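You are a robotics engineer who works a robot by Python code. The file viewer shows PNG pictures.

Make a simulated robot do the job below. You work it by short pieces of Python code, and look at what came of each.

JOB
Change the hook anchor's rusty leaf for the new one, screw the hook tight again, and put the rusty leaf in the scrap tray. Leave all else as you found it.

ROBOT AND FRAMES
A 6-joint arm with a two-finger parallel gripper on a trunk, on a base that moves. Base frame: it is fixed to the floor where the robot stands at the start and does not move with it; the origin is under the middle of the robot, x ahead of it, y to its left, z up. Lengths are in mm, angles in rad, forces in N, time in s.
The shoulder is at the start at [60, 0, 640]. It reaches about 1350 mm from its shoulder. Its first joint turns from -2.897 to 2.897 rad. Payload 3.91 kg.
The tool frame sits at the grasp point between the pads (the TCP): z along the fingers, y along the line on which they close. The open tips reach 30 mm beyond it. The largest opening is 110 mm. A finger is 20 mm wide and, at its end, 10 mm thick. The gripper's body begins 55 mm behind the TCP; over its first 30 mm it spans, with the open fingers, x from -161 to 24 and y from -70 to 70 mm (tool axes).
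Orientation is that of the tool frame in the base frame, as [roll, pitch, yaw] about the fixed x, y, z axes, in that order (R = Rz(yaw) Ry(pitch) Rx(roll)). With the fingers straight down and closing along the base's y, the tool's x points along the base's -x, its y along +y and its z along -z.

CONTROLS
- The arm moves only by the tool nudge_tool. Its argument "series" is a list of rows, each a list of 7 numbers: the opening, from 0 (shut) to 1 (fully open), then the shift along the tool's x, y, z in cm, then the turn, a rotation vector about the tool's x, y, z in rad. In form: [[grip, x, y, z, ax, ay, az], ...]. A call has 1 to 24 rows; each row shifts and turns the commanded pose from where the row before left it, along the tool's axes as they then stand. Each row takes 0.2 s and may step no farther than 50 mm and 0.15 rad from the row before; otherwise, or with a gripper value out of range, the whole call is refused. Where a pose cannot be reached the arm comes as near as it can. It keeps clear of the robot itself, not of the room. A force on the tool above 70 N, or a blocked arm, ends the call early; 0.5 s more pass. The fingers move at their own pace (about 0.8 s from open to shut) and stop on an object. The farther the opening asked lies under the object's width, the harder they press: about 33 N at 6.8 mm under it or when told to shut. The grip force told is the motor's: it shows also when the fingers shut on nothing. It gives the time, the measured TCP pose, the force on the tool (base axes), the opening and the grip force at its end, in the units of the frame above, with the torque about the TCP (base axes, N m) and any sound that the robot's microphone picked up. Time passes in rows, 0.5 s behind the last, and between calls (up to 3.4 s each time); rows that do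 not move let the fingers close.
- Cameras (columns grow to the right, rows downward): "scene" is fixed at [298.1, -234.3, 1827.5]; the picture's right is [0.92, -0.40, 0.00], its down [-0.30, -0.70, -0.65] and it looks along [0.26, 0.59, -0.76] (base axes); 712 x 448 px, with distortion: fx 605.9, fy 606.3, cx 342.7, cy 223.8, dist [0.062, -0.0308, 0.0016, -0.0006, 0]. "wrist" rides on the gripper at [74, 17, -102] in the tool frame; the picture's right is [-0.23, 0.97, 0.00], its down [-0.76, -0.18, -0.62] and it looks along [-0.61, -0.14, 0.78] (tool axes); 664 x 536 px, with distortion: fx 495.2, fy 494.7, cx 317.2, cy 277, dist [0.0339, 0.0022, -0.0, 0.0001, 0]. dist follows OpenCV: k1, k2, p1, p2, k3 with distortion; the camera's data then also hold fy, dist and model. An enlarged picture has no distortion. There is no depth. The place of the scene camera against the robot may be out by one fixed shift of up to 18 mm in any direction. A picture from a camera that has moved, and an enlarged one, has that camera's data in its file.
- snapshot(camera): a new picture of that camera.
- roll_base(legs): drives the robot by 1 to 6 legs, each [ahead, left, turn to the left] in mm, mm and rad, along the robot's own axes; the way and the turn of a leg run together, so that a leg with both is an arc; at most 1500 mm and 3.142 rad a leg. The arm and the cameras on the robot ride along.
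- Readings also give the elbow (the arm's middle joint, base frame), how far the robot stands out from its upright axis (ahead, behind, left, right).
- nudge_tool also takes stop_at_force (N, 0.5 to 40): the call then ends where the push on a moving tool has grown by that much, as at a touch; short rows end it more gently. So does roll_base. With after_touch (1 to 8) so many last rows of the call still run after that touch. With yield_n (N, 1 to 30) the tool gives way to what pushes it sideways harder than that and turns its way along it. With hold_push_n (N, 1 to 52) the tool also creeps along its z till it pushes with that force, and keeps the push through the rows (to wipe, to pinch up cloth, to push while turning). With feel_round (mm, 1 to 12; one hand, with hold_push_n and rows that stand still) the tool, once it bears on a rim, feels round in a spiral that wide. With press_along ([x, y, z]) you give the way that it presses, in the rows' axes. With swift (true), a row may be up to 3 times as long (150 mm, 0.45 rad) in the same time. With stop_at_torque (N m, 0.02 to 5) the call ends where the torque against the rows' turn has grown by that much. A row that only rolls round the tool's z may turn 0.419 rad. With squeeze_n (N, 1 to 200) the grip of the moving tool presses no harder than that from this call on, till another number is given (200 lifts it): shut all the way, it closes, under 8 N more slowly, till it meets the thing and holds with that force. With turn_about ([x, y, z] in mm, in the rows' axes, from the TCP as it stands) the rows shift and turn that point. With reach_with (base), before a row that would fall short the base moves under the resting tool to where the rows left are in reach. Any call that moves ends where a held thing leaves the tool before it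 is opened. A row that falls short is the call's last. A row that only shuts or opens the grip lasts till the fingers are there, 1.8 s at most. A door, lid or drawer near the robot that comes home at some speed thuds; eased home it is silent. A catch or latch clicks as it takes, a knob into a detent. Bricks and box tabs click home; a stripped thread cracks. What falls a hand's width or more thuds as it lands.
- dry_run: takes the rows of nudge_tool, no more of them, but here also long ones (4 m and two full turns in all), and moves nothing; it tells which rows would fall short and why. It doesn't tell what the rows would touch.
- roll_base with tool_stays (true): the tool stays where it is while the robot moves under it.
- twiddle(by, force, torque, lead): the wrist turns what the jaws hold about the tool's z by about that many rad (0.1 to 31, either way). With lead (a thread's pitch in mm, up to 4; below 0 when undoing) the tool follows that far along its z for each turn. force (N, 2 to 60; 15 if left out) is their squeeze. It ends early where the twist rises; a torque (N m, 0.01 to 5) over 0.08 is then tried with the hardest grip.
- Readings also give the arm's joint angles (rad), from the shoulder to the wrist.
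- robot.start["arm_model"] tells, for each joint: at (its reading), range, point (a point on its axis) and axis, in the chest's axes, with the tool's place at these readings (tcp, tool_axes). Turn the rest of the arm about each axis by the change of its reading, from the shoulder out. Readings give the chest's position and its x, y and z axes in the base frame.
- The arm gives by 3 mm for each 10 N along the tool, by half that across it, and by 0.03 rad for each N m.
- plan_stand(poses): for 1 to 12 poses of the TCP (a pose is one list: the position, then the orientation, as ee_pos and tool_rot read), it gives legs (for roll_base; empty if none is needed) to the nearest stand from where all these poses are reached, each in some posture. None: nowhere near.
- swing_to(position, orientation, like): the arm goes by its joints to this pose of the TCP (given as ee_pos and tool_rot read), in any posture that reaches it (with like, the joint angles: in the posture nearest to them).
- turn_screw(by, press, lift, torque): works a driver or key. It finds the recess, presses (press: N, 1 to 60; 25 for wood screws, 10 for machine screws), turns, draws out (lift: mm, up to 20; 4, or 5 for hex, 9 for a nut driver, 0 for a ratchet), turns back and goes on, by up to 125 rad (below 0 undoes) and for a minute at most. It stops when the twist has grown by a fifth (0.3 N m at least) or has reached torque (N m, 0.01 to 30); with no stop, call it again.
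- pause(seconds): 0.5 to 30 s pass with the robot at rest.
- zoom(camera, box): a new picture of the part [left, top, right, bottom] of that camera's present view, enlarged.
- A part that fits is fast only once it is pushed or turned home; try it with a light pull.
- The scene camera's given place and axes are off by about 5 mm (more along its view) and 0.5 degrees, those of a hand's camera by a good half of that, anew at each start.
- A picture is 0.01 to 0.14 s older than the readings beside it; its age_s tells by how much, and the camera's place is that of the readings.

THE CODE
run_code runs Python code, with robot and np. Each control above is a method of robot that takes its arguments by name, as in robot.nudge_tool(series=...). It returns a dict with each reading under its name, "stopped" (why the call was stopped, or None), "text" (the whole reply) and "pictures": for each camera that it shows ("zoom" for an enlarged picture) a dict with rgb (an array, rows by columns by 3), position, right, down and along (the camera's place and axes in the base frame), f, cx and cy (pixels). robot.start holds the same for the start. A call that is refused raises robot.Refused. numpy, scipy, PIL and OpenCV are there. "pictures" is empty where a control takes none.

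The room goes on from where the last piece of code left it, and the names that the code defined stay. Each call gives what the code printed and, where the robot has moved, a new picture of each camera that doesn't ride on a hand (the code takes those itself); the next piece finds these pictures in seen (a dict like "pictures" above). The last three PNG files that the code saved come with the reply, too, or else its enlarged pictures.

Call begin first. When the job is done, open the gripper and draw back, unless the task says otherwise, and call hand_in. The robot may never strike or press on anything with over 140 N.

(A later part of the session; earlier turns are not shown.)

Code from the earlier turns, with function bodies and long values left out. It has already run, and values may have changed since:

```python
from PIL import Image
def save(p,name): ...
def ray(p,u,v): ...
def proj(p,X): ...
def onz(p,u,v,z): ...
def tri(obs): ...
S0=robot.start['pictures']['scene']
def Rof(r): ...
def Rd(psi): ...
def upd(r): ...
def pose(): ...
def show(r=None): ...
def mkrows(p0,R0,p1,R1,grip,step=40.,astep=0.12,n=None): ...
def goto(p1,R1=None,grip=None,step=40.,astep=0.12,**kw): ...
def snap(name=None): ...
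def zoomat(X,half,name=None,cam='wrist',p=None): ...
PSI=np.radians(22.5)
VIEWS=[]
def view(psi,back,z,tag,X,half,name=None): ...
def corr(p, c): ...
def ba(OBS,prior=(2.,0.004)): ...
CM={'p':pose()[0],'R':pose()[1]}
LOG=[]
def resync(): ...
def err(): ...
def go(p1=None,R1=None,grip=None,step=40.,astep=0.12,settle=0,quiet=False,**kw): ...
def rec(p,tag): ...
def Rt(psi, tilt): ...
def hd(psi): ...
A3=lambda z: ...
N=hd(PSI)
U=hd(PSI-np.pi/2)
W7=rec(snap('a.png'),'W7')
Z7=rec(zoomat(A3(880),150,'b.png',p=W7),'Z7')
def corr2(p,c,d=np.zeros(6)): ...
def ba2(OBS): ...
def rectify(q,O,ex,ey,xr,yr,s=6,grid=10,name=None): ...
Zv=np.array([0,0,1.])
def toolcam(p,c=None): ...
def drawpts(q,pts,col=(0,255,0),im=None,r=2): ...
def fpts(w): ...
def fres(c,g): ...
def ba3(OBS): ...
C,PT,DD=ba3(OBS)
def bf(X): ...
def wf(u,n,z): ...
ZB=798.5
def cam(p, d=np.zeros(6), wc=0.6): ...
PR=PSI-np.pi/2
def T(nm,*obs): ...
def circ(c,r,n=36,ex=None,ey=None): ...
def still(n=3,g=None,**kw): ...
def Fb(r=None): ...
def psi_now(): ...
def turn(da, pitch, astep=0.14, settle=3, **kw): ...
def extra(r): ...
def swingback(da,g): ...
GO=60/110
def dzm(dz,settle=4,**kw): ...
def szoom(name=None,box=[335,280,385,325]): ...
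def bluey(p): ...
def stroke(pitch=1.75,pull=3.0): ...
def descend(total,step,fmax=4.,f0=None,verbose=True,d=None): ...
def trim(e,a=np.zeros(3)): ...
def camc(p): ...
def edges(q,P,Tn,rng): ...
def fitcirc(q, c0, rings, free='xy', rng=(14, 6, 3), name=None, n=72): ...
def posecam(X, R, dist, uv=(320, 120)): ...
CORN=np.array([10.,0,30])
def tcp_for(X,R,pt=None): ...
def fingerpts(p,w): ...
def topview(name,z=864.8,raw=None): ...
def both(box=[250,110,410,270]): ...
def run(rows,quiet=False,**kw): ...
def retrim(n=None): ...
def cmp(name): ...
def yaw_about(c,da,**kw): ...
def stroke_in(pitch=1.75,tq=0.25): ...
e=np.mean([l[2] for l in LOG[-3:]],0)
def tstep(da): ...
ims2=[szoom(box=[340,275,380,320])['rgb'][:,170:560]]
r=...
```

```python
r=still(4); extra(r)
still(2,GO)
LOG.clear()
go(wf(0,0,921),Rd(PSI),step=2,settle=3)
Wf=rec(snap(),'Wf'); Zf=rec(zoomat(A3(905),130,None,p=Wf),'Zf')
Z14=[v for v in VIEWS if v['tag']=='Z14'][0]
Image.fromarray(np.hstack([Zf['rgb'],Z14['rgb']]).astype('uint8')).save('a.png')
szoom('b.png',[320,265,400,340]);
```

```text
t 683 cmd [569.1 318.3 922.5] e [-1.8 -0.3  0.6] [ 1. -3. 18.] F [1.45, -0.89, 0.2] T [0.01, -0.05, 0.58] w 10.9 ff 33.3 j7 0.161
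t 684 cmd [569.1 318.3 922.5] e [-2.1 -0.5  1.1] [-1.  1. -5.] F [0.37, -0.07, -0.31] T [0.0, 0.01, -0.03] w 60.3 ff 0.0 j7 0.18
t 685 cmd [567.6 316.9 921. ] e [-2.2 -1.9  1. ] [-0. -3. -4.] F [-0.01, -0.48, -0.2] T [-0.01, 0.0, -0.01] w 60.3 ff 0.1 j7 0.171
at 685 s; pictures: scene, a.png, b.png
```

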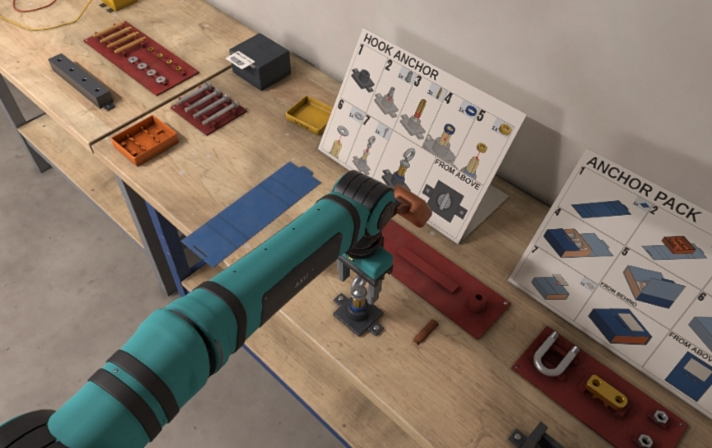

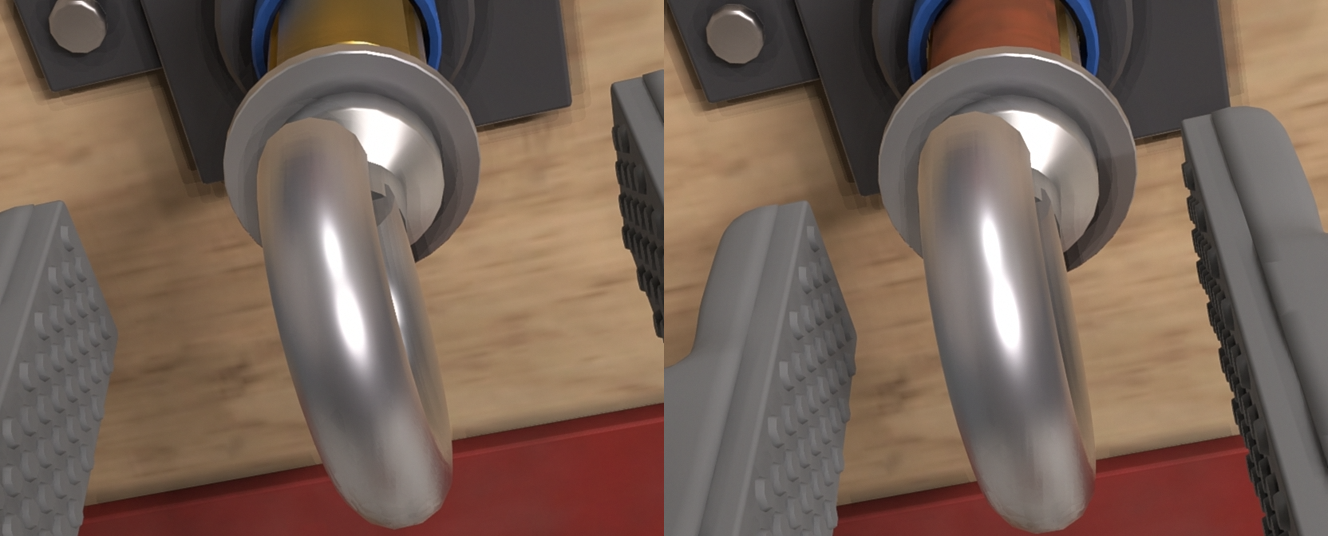

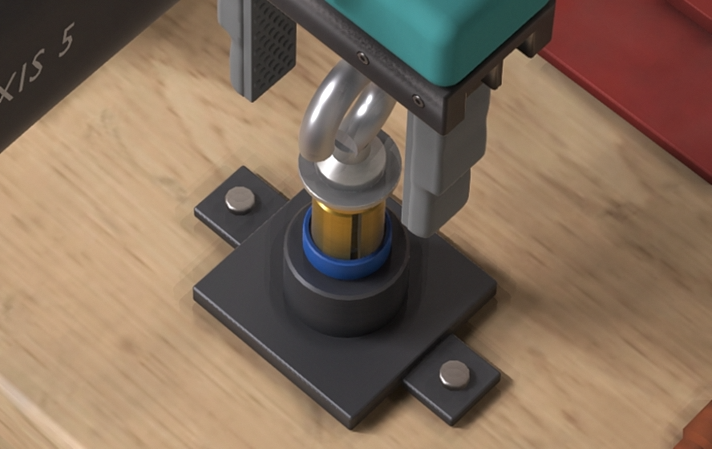

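```python
e=np.mean([l[2] for l in LOG[-1:]],0); trim(np.array([-1.6,-1.0,0.7]))
go(wf(0,0,921),Rd(PSI+np.radians(3.5)),step=2,settle=2)
still(3,0.0); print(Fb())
for k in range(8):
    r=tstep(0.035)
    if r['stopped'] or r['ft_torque'][2]>0.70 or r['gripper_width']>11.6: break
r=still(3); extra(r)
save(robot.zoom(camera='wrist',box=[200,60,460,340])['pictures']['zoom'],'a.png')
szoom('b.png',[320,265,400,340]);
```

```text
t 686 cmd [567.6 316.8 921. ] e [ 0.4  0.3 -0.2] [-2. -4.  3.] F [-0.02, 0.16, 0.01] T [0.0, -0.01, -0.01] w 60.3 ff 0.2 j7 0.105
t 687 cmd [567.6 316.8 921. ] e [-0.2 -0.1  0.4] [ 2. -8.  5.] F [0.38, 0.22, 0.63] T [-0.06, -0.07, 0.03] w 11.0 ff 32.4 j7 0.103
[-0.058  0.435  0.63 ]
cmd 1.5 meas 2.5 [0.9 0.4 1.6] [-0.04, -0.05, 0.41] 11.0 33.2
cmd -0.5 meas 0.6 [-1.1 -1.9  0.5] [0.08, 0.09, 0.55] 11.1 33.3
cmd -2.5 meas -1.3 [-1.  -0.6  1.6] [0.02, 0.06, 0.65] 11.3 33.2
cmd -4.5 meas -3.0 [-1.6  0.6 -0.3] [0.21, 0.18, 0.77] 11.7 33.7
t 690 cmd [567.6 316.8 921. ] e [-0.4  0.2  0.4] [ 4.  0. 25.] F [-0.85, 2.07, 1.16] T [0.17, 0.16, 0.7] w 11.7 ff 32.8 j7 0.218
at 690 s; pictures: scene, a.png, b.png
```

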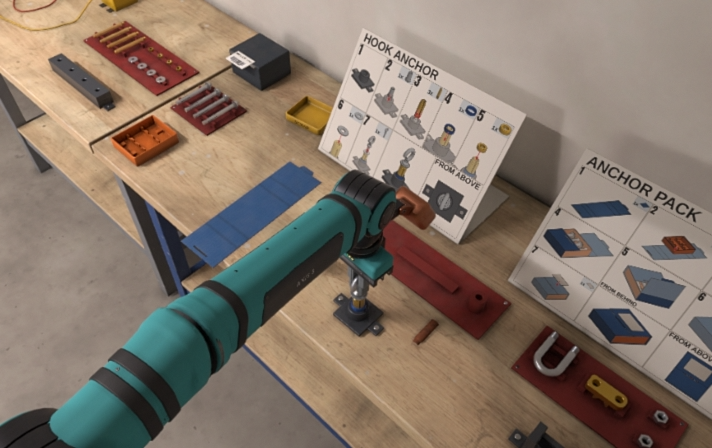

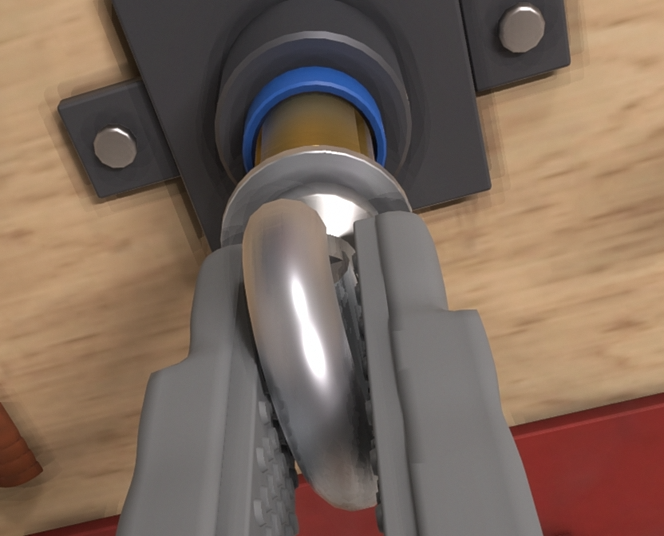

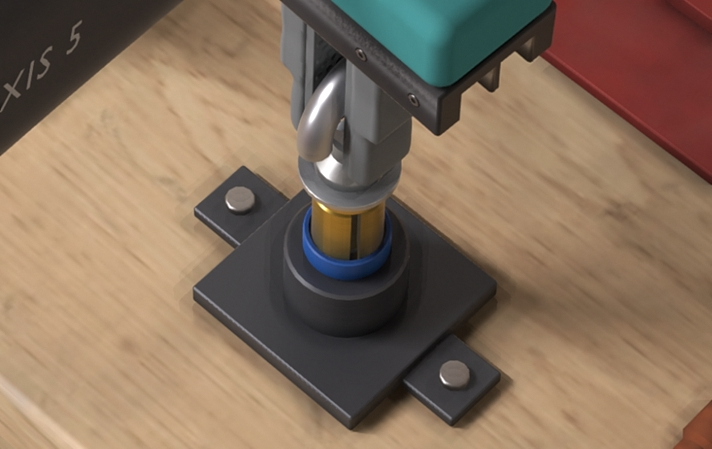

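```python
still(3,GO); LOG.clear()
go(wf(0,0,1000),Rd(PSI),step=15,settle=1)
go(wf(-250,60,1030),Rd(PSI),settle=1)
go(wf(-490,170,1000),Rt(PSI,0.0),settle=2)
W30=rec(snap('a.png'),'W30')
szoom('b.png',[220,20,400,180]);
```

```text
t 692 cmd [567.6 316.8 921. ] e [-0.4 -0.1  0.4] [-1. -6.  1.] F [-0.31, 0.1, 0.22] T [-0.01, 0.01, 0.01] w 60.5 ff 0.1 j7 0.244
t 693 cmd [ 567.6  316.8 1000. ] e [ 0.8 -0.4 -0.2] [-1. -4.  2.] F [-0.8, -0.1, 0.5] T [-0.01, 0.0, 0.01] w 60.5 ff 0.1 j7 0.168
t 696 cmd [ 527.4  570.8 1030. ] e [-0.1  1.5  0.5] [-1. -4.  2.] F [0.3, -0.5, 0.1] T [0.03, -0.02, -0.01] w 60.5 ff 0.0 j7 0.494
t 698 cmd [ 537.1  834.6 1000. ] e [ 0.8 -0.9 -0. ] [-1. -4.  2.] F [-0.31, 0.42, 0.87] T [0.01, 0.02, 0.02] w 60.5 ff 0.0 j7 0.658
at 698 s; pictures: scene, a.png, b.png
```

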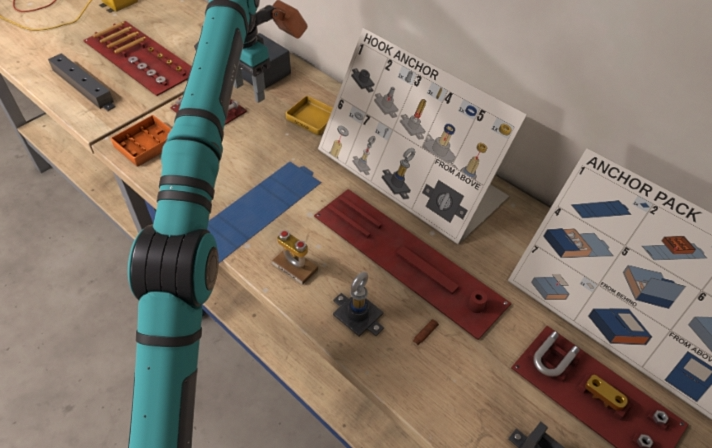

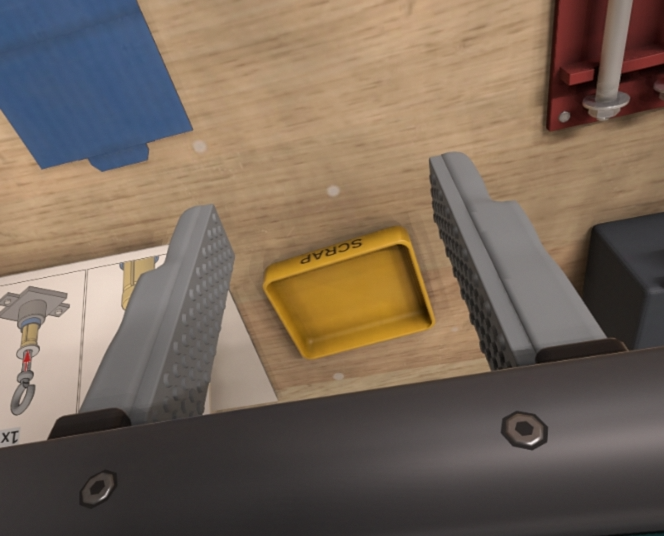

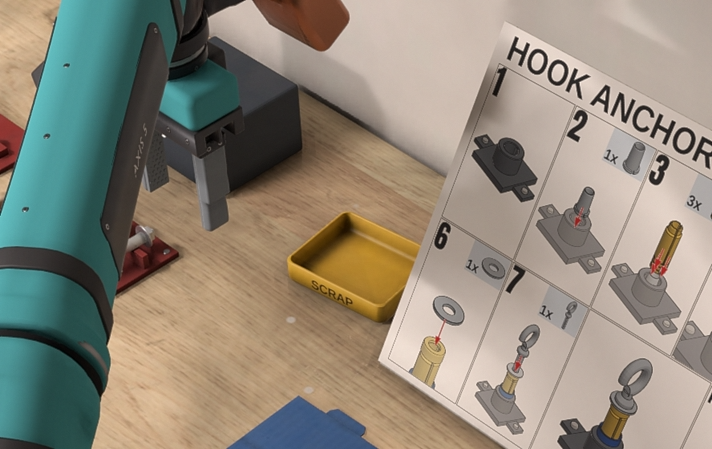

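```python
go(wf(-500,240,930),Rt(PSI,0.2),step=20,settle=2)
W31=rec(snap('a.png'),'W31')
for nm,uv,z in [('FR',(265,272),820),('FL',(408,240),820),('BL',(436,325),820),('BR',(305,359),820),('board',(168,245),ZB),('boardback',(277,401),ZB),('wall',(340,389),ZB),('box',(590,228),ZB)]:
    print(nm,bf(onz(cam(W30),*uv,z)).round(0))
i1=rectify(cam(W30),wf(0,0,820),U,N,(-600,-380),(270,480),s=3,grid=20)
i2=rectify(cam(W31),wf(0,0,820),U,N,(-600,-380),(270,480),s=3,grid=20)
Image.fromarray(np.hstack([i1,i2])).save('b.png')
```

```text
t 699 cmd [598.  870.6 930. ] e [0.7 1.8 2. ] [ 2. -3.  2.] F [0.68, 0.7, 0.09] T [0.01, -0.03, -0.01] w 60.5 ff 0.0 j7 0.646
FR [-421.  298.  820.]
FL [-522.  294.  820.]
BL [-534.  378.  820.]
BR [-427.  392.  820.]
board [-353.  273.  798.]
boardback [-380.  466.  798.]
wall [-443.  463.  798.]
box [-650.  329.  798.]
at 699 s; pictures: scene, a.png, b.png
```

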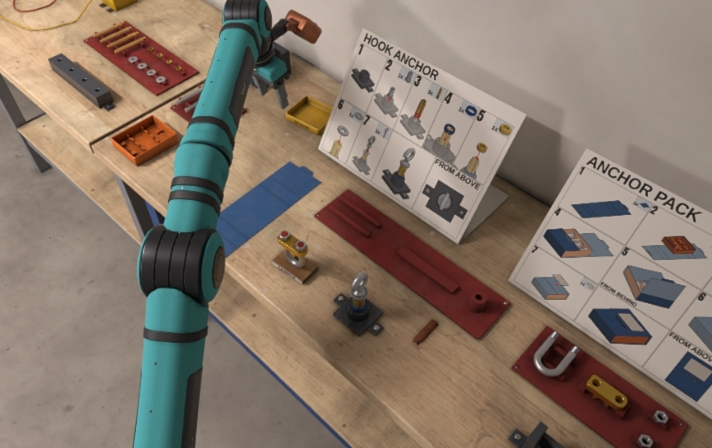

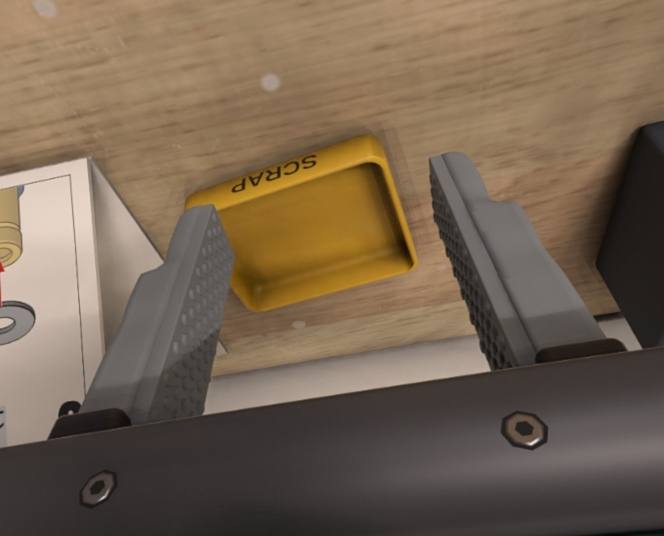

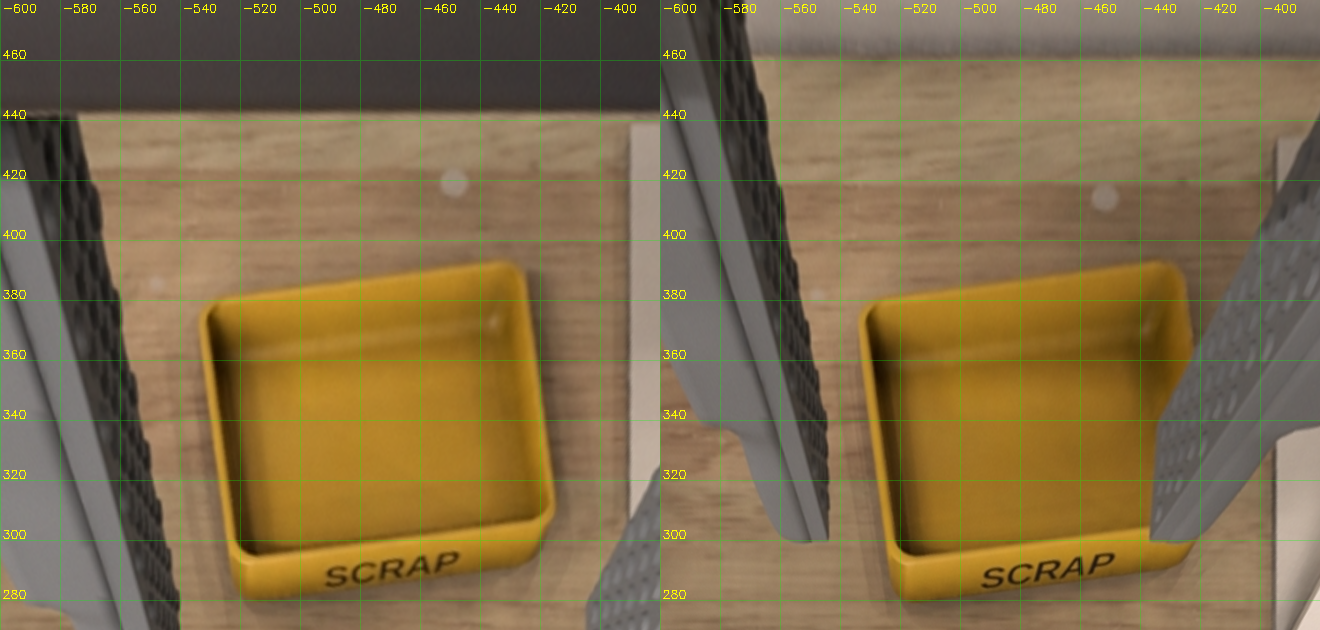

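```python
RS=Rt(PSI,np.radians(28))
go(wf(-490,150,1010),Rt(PSI,0.3),grip=28/110,quiet=True)
go(wf(-200,60,1050),RS,quiet=True)
go(wf(119,50,1040),RS,quiet=True)
go(tcp_for(wf(119,56,850),RS),RS,step=25,settle=1)
go(tcp_for(wf(119,56,815),RS),RS,step=8,settle=3)
retrim()
Zr=rec(robot.zoom(camera='wrist',box=[200,50,460,260])['pictures']['zoom'],'Zr'); save(Zr,'a.png')
rectify(camc(Zr),wf(0,0,801.5),U,N,(95,145),(25,100),s=10,grid=5,name='b.png');
```

```text
t 708 cmd [660.  226.3 881.2] e [ 1.1 -0.1  0.2] [ 1. -2.  5.] F [0.2, -1.4, 0.9] T [0.0, 0.01, -0.01] w 28.1 ff 0.1 j7 -0.063
t 709 cmd [660.  226.3 846.2] e [-0.  -1.5 -0.4] [ 1. -2.  5.] F [0.11, -0.18, -0.11] T [-0.01, 0.02, 0.04] w 28.1 ff 0.0 j7 -0.066
retrim 9 5 [0.3  0.22 0.24] [ 0.8 -1.6  1.6]
at 709 s; pictures: scene, a.png, b.png
```

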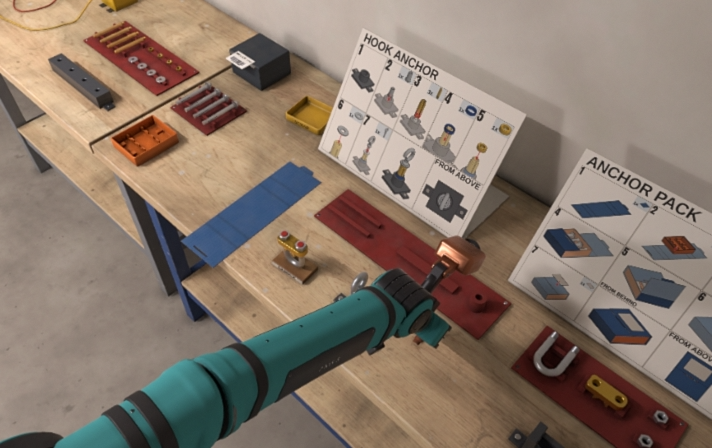

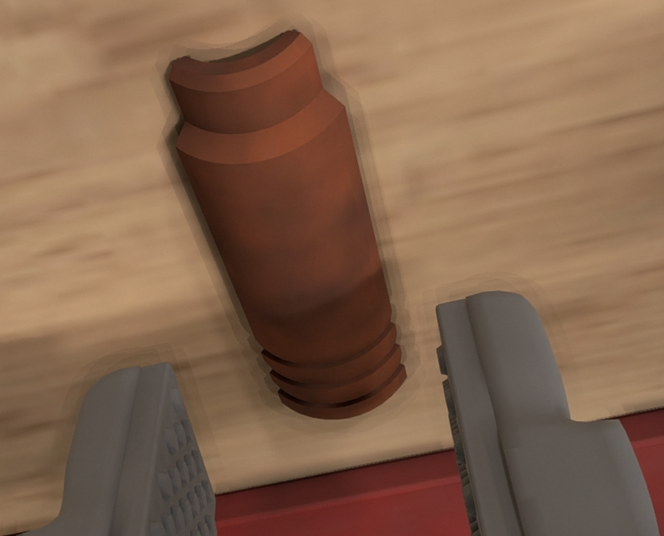

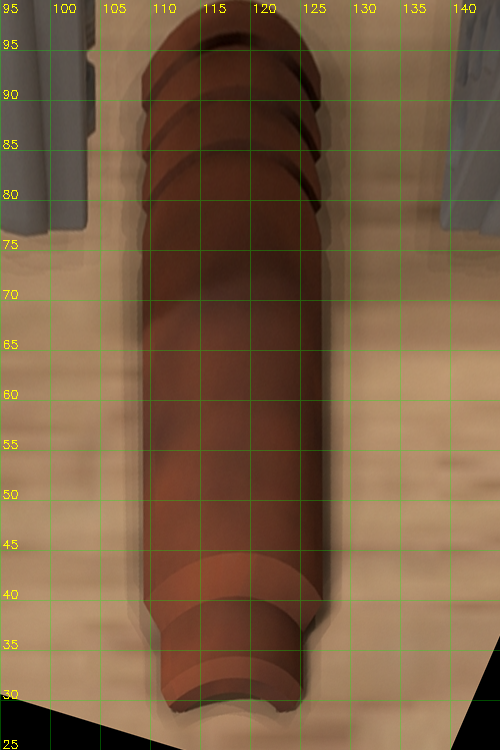

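```python
go(tcp_for(wf(118.3,57,802),RS),RS,step=4,grip=25/110,settle=2)
descend(5,0.5,fmax=0.9,f0=np.zeros(3),verbose=False); print('corner',bf(CM['p']+CM['R']@CORN),Fb())
dzm(0.3,settle=2)
r=still(2,0.0,squeeze_n=20); r=still(3)
z1=robot.zoom(camera='wrist',box=[230,90,430,272])['pictures']['zoom']
r=dzm(8,step=2); print(Fb(),r['gripper_width']); r=still(10)
z2=robot.zoom(camera='wrist',box=[230,90,430,272])['pictures']['zoom']
Image.fromarray(np.hstack([z1['rgb'],z2['rgb']]).astype('uint8')).save('a.png')
```

```text
t 711 cmd [660.7 227.4 833.2] e [-0.5 -1.1 -1.2] [1. 0. 6.] F [-0.01, 0.29, 0.46] T [0.0, 0.0, 0.0] w 25.6 ff 0.1 j7 -0.066
corner [118.3  57.  800. ] [0.136 0.799 1.16 ]
t 716 cmd [660.7 227.4 831.5] e [-1.7 -0.9 -0.1] [-0.  2. -3.] F [0.22, -0.26, 1.19] T [-0.04, 0.01, -0.01] w 17.0 ff 19.4 j7 -0.051
t 717 cmd [660.7 227.4 831.5] e [-1.4 -1.  -0.1] [-0.  2. -3.] F [-0.69, 0.06, 0.99] T [-0.02, 0.0, 0.0] w 17.0 ff 19.4 j7 -0.051
[-0.13  -0.184 -0.05 ] 17.0
t 720 cmd [660.7 227.4 839.5] e [-0.6 -0.2 -0.1] [-0.  2. -3.] F [-0.18, 0.0, -0.2] T [0.0, 0.02, -0.02] w 17.0 ff 19.4 j7 -0.047
at 720 s; pictures: scene, a.png
```

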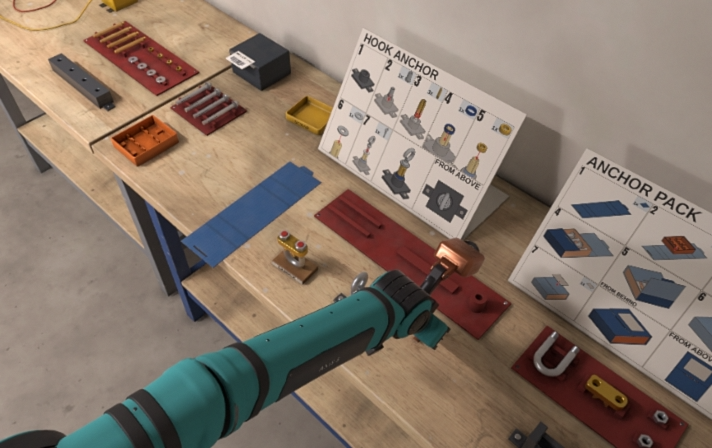

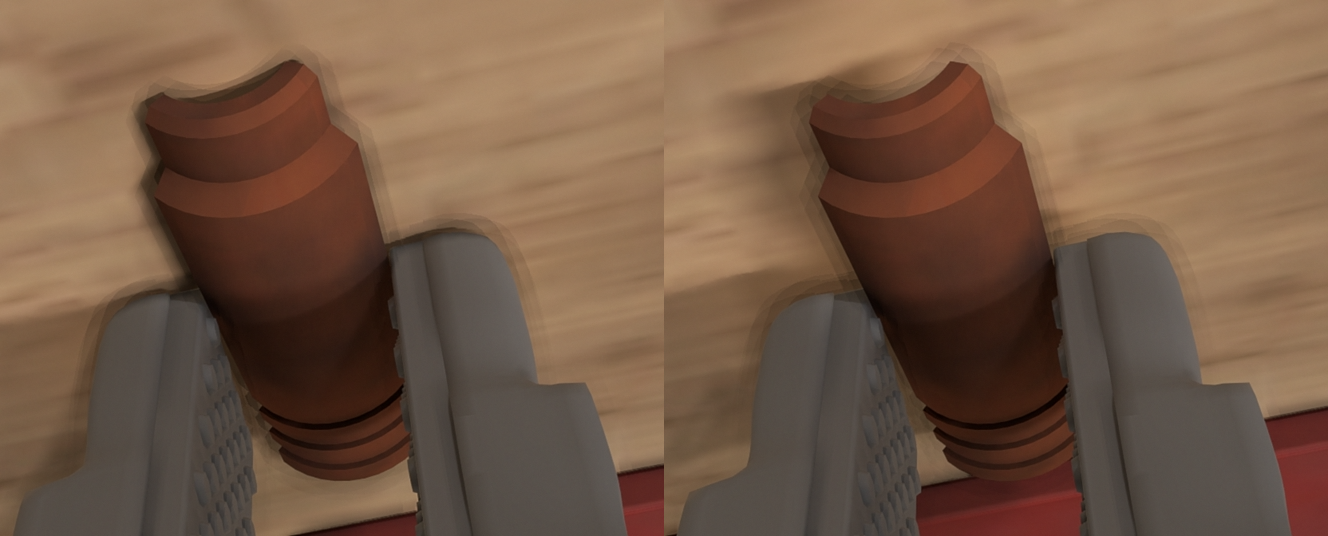

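```python
RS2=Rt(PSI+np.radians(8),np.radians(28))
for X,R,st in [(wf(118,80,900),RS,12),(wf(110,130,965),RS,15),(wf(-200,130,965),RS,20),(wf(-480,170,930),RS2,20),(wf(-479,337,860),RS2,15)]:
    r=go(tcp_for(X,R),R,step=st,settle=1)
    if r['stopped']: break
save(snap(),'a.png'); szoom('b.png',[220,20,400,180]);
```

```text
t 722 cmd [681.8 236.4 931.2] e [-0.9 -1.   0.1] [-0.  2. -3.] F [-0.9, 0.2, -0.4] T [-0.04, 0.03, 0.02] w 17.0 ff 18.8 j7 -0.04
t 724 cmd [724.9 263.  996.2] e [-2.2 -0.6  0.4] [-0.  2. -3.] F [0.0, -0.2, -0.5] T [0.0, 0.0, -0.01] w 17.0 ff 18.8 j7 -0.016
t 728 cmd [606.3 549.4 996.2] e [-0.9  0.3 -1. ] [-0.  2. -3.] F [0.3, -0.1, -1.0] T [0.03, -0.02, -0.01] w 17.0 ff 19.3 j7 0.552
t 732 cmd [536.4 822.7 961.2] e [-2.3 -1.1 -0.4] [-1. -2.  3.] F [0.1, 0.5, 0.4] T [0.02, 0.0, 0.04] w 17.0 ff 18.7 j7 0.656
t 735 cmd [691.1 885.7 891.2] e [-1.5 -1.4 -0.4] [-1. -2.  3.] F [0.1, -0.7, 0.5] T [0.03, 0.01, 0.0] w 17.0 ff 19.1 j7 0.513
at 735 s; pictures: scene, a.png, b.png
```

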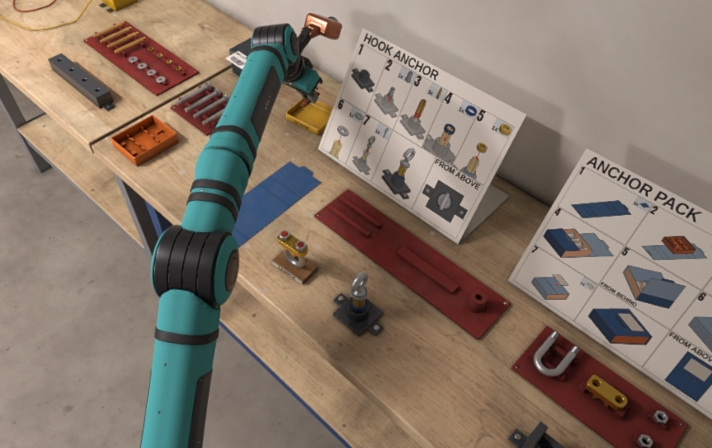

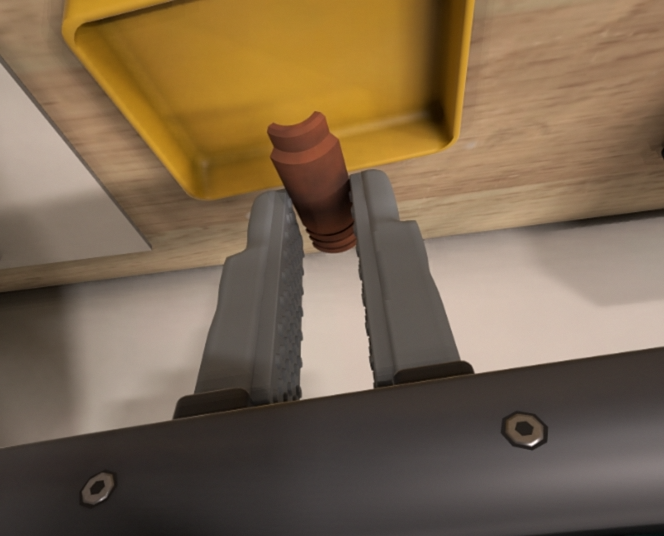

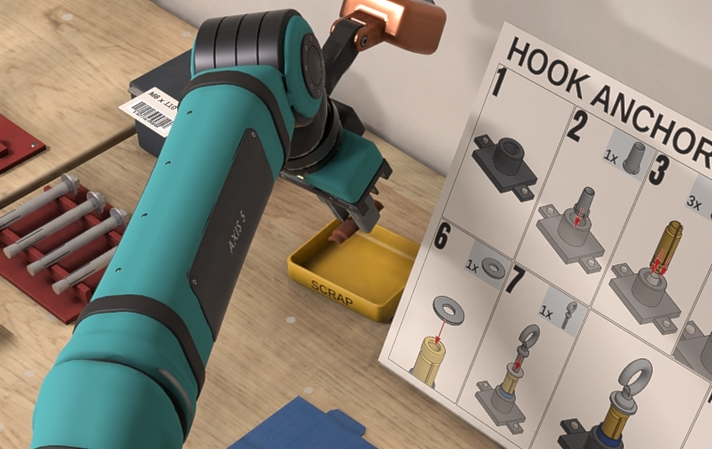

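```python
go(tcp_for(wf(-479,338,826),RS2),RS2,step=8,settle=2)
F0=np.array([0,0,-0.2])
ok=descend(18,3,fmax=1.5,f0=F0) and descend(10,1,fmax=1.2,f0=F0)
print('corner',bf(CM['p']+CM['R']@CORN))
save(snap(),'a.png')
```

```text
t 737 cmd [692.  886.1 857.2] e [-0.4 -2.4  0.9] [-1. -2.  3.] F [0.05, -0.23, -0.51] T [0.0, 0.03, -0.01] w 17.0 ff 18.9 j7 0.529
[-478.3  332.8  854.2] [ 0.  -0.1 -0.2] [-0.01 -0.01 -0.01] 17.0
[-478.3  332.8  851.2] [ 0.2 -0.3 -0. ] [ 0.01 -0.01 -0.02] 17.0
[-478.3  332.8  848.2] [ 0.2  0.2 -0.3] [0. 0. 0.] 17.0
[-478.3  332.8  845.2] [ 0.2 -0.4 -0.2] [-0.02  0.01  0.  ] 17.0
[-478.3  332.8  842.2] [ 0.4  0.1 -0.2] [ 0.02 -0.04  0.03] 17.0
[-478.3  332.8  839.2] [-0.1  0.2 -0.2] [-0.02 -0.01 -0.02] 17.0
[-478.3  332.8  838.2] [-0.2 -0.2  0. ] [0.01 0.01 0.  ] 17.0
[-478.3  332.8  837.2] [ 0.3  0.  -0.1] [0.02 0.04 0.  ] 17.0
[-478.3  332.8  836.2] [-0.2 -0.  -0.2] [-0.03 -0.03 -0.02] 17.0
[-478.3  332.8  835.2] [-0.2  0.5 -0.2] [0.02 0.03 0.  ] 17.0
[-478.3  332.8  834.2] [-0.   0.2  0.2] [ 0.   -0.02 -0.01] 17.0
[-478.3  332.8  833.2] [-0.4 -0.5  2.2] [-0.02  0.03 -0.01] 17.0
corner [-479.  338.  802.]
at 748 s; pictures: scene, a.png
```

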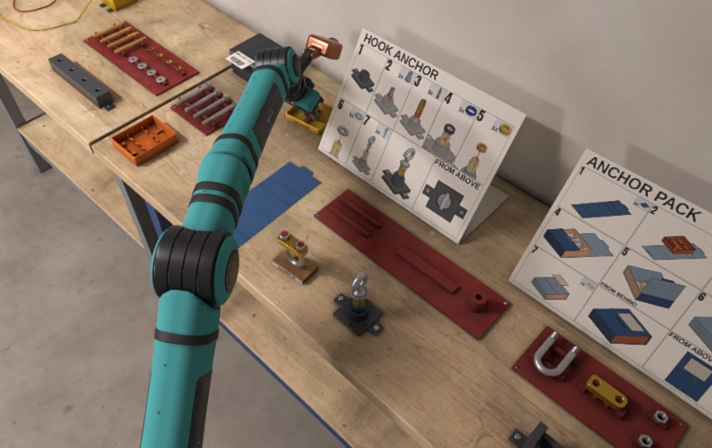

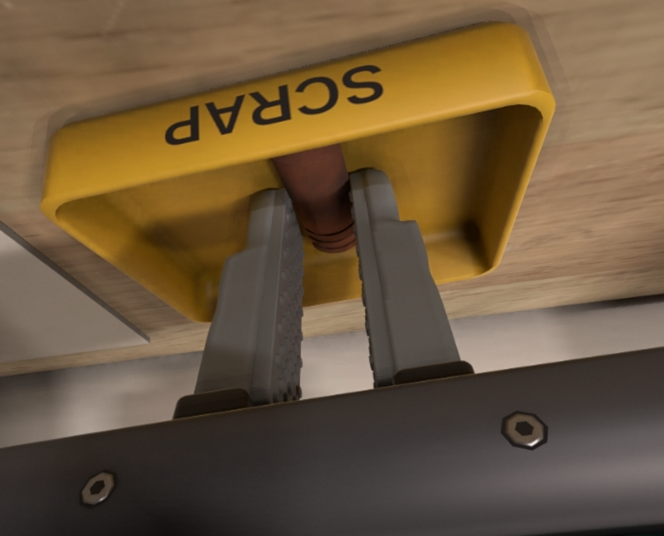

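```python
dzm(1.0,settle=1); still(3,30/110)
go(CM['p']+[0,0,60],step=10,quiet=True)
go(wf(-485,260,950),Rt(PSI,0.15),step=20,settle=1)
save(snap(),'c.png')
go(wf(-480,130,1030),Rt(PSI,0.2),grip=1.0,quiet=True)
go(wf(-200,-20,1060),Rt(PSI,0.3),quiet=True)
go(wf(0,-120,1030),Rt(PSI,0.4),quiet=True)
go(A3(910)-100*N,Rt(PSI,0.6),step=25,settle=3)
retrim(5)
We=rec(snap(),'We'); Ze=rec(zoomat(A3(880),150,None,p=We),'Ze')
Image.fromarray(np.hstack([Ze['rgb'][::-1,::-1],Z7['rgb'][::-1,::-1]]).astype('uint8')).save('a.png')
i1=rectify(cam(We),A3(0),U,Zv,(-35,35),(810,940),s=7); i2=rectify(corr2(W7,C,DD['Z7c']),A3(0),U,Zv,(-35,35),(810,940),s=7)
Image.fromarray(np.hstack([i1,i2])).save('b.png')
```

```text
t 749 cmd [692.  886.1 834.2] e [ 0.4 -1.7  1. ] [-1. -2.  2.] F [-0.07, -0.08, 0.8] T [0.0, -0.02, 0.0] w 30.4 ff 0.0 j7 0.539
t 753 cmd [622.2 864.4 950. ] e [-0.6 -1.  -0.2] [-1. -4. -3.] F [-0.4, 0.2, 0.0] T [0.04, -0.02, -0.01] w 30.4 ff 0.0 j7 0.609
t 760 cmd [475.2 278.6 910. ] e [-1.9 -0.8 -1. ] [1. 1. 1.] F [0.45, 0.33, -0.31] T [0.01, -0.04, 0.01] w 110.2 ff 0.1 j7 0.401
retrim 5 5 [-0.43 -0.77 -0.34] [ 1.9  0.1 -1.1]
at 760 s; pictures: scene, c.png, a.png, b.png
```

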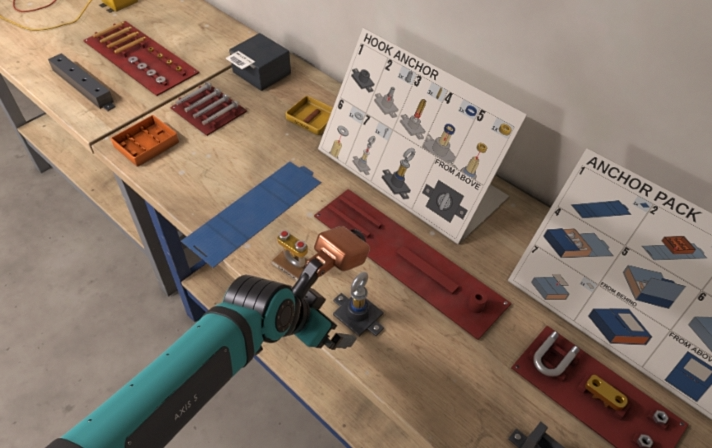

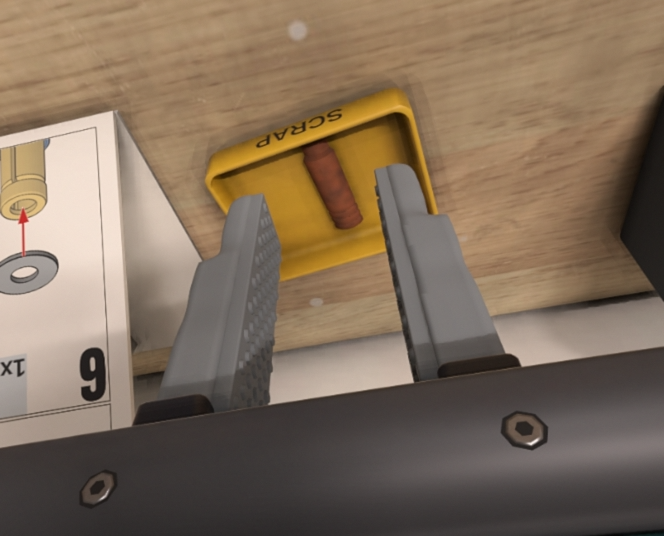

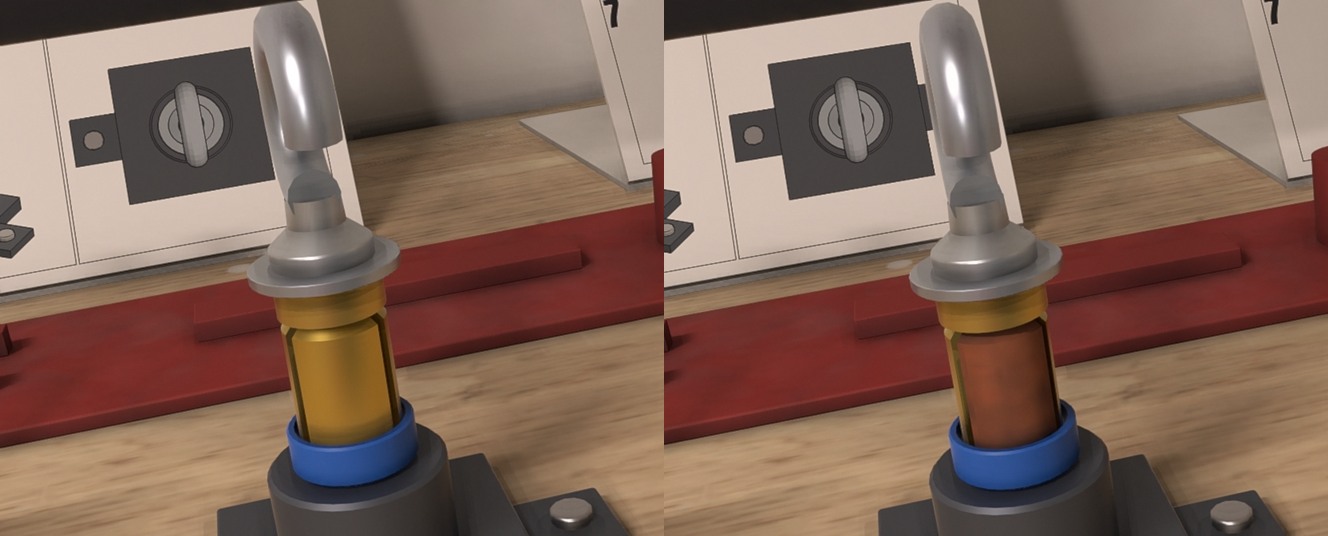

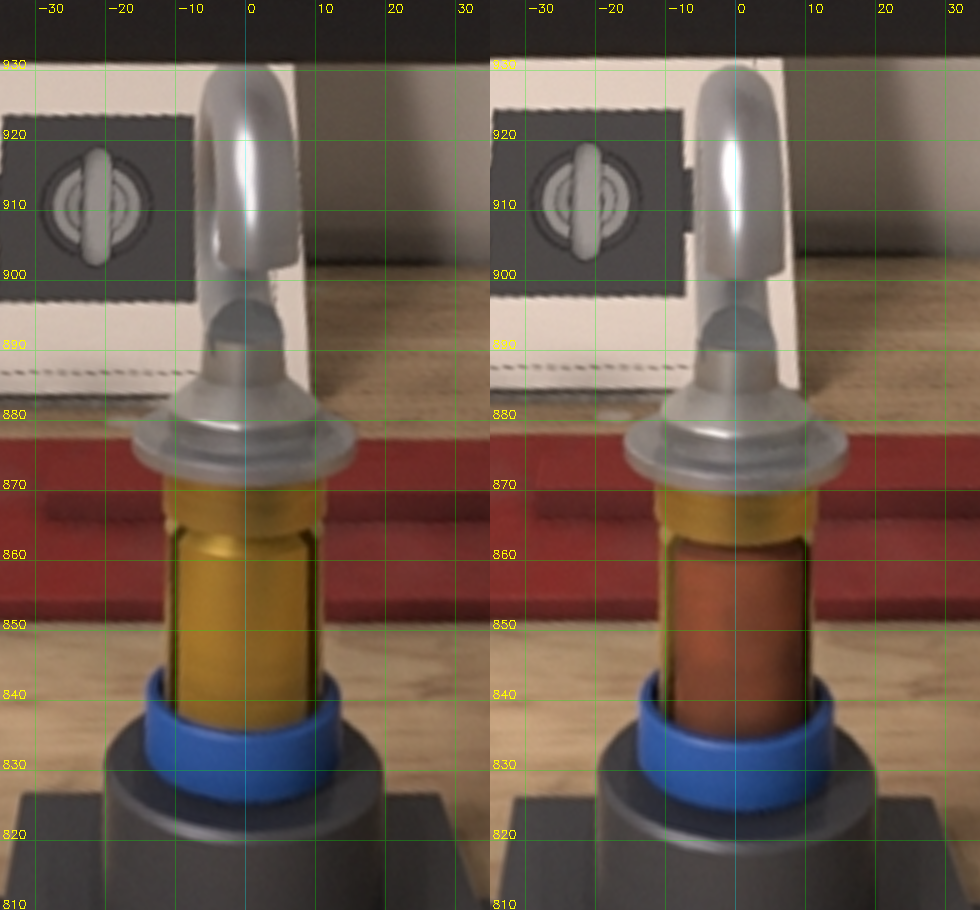

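```python
go(A3(1050)-150*N,Rt(PSI,0.3),step=25,quiet=True)
go([206.6,556.1,1125.2],Rd(0),grip=1.0,settle=3)
Se=robot.snapshot(camera='scene')['pictures']['scene']
Image.fromarray(np.vstack([Se['rgb'],S0['rgb']]).astype('uint8')).save('a.png')
szoom('b.png',[270,80,420,350]);
```

```text
t 765 cmd [ 206.6  556.1 1125.2] e [-0.5 -0.7  0.2] [-6. -3.  3.] F [-0.7, 0.31, 0.19] T [-0.01, 0.02, 0.01] w 110.2 ff 0.2 j7 1.312
at 765 s; pictures: scene, a.png, b.png
```

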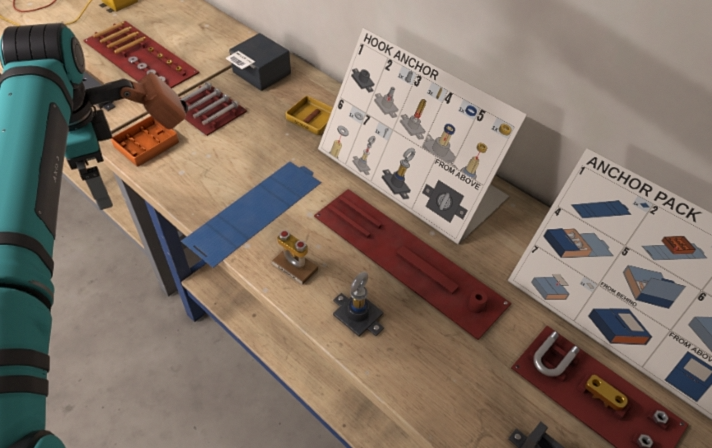

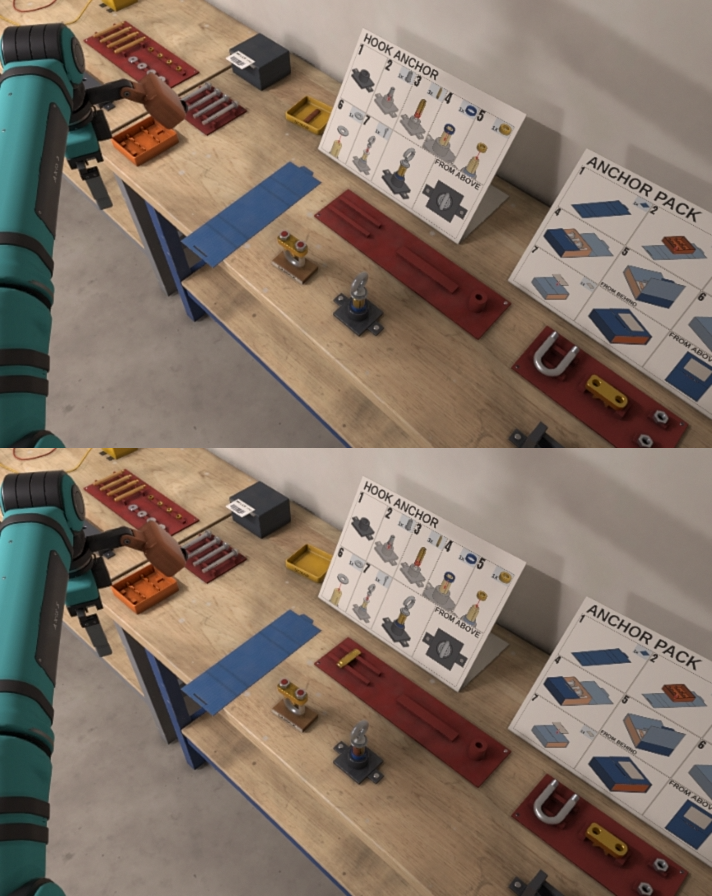

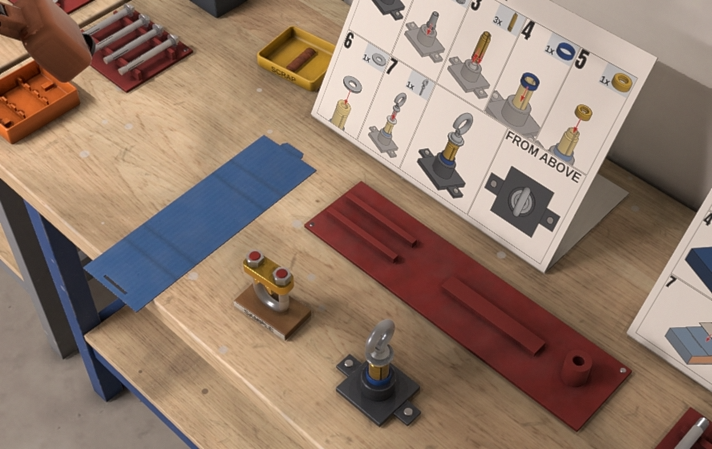

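Request:
hand_in()

```text
Handed in.
```

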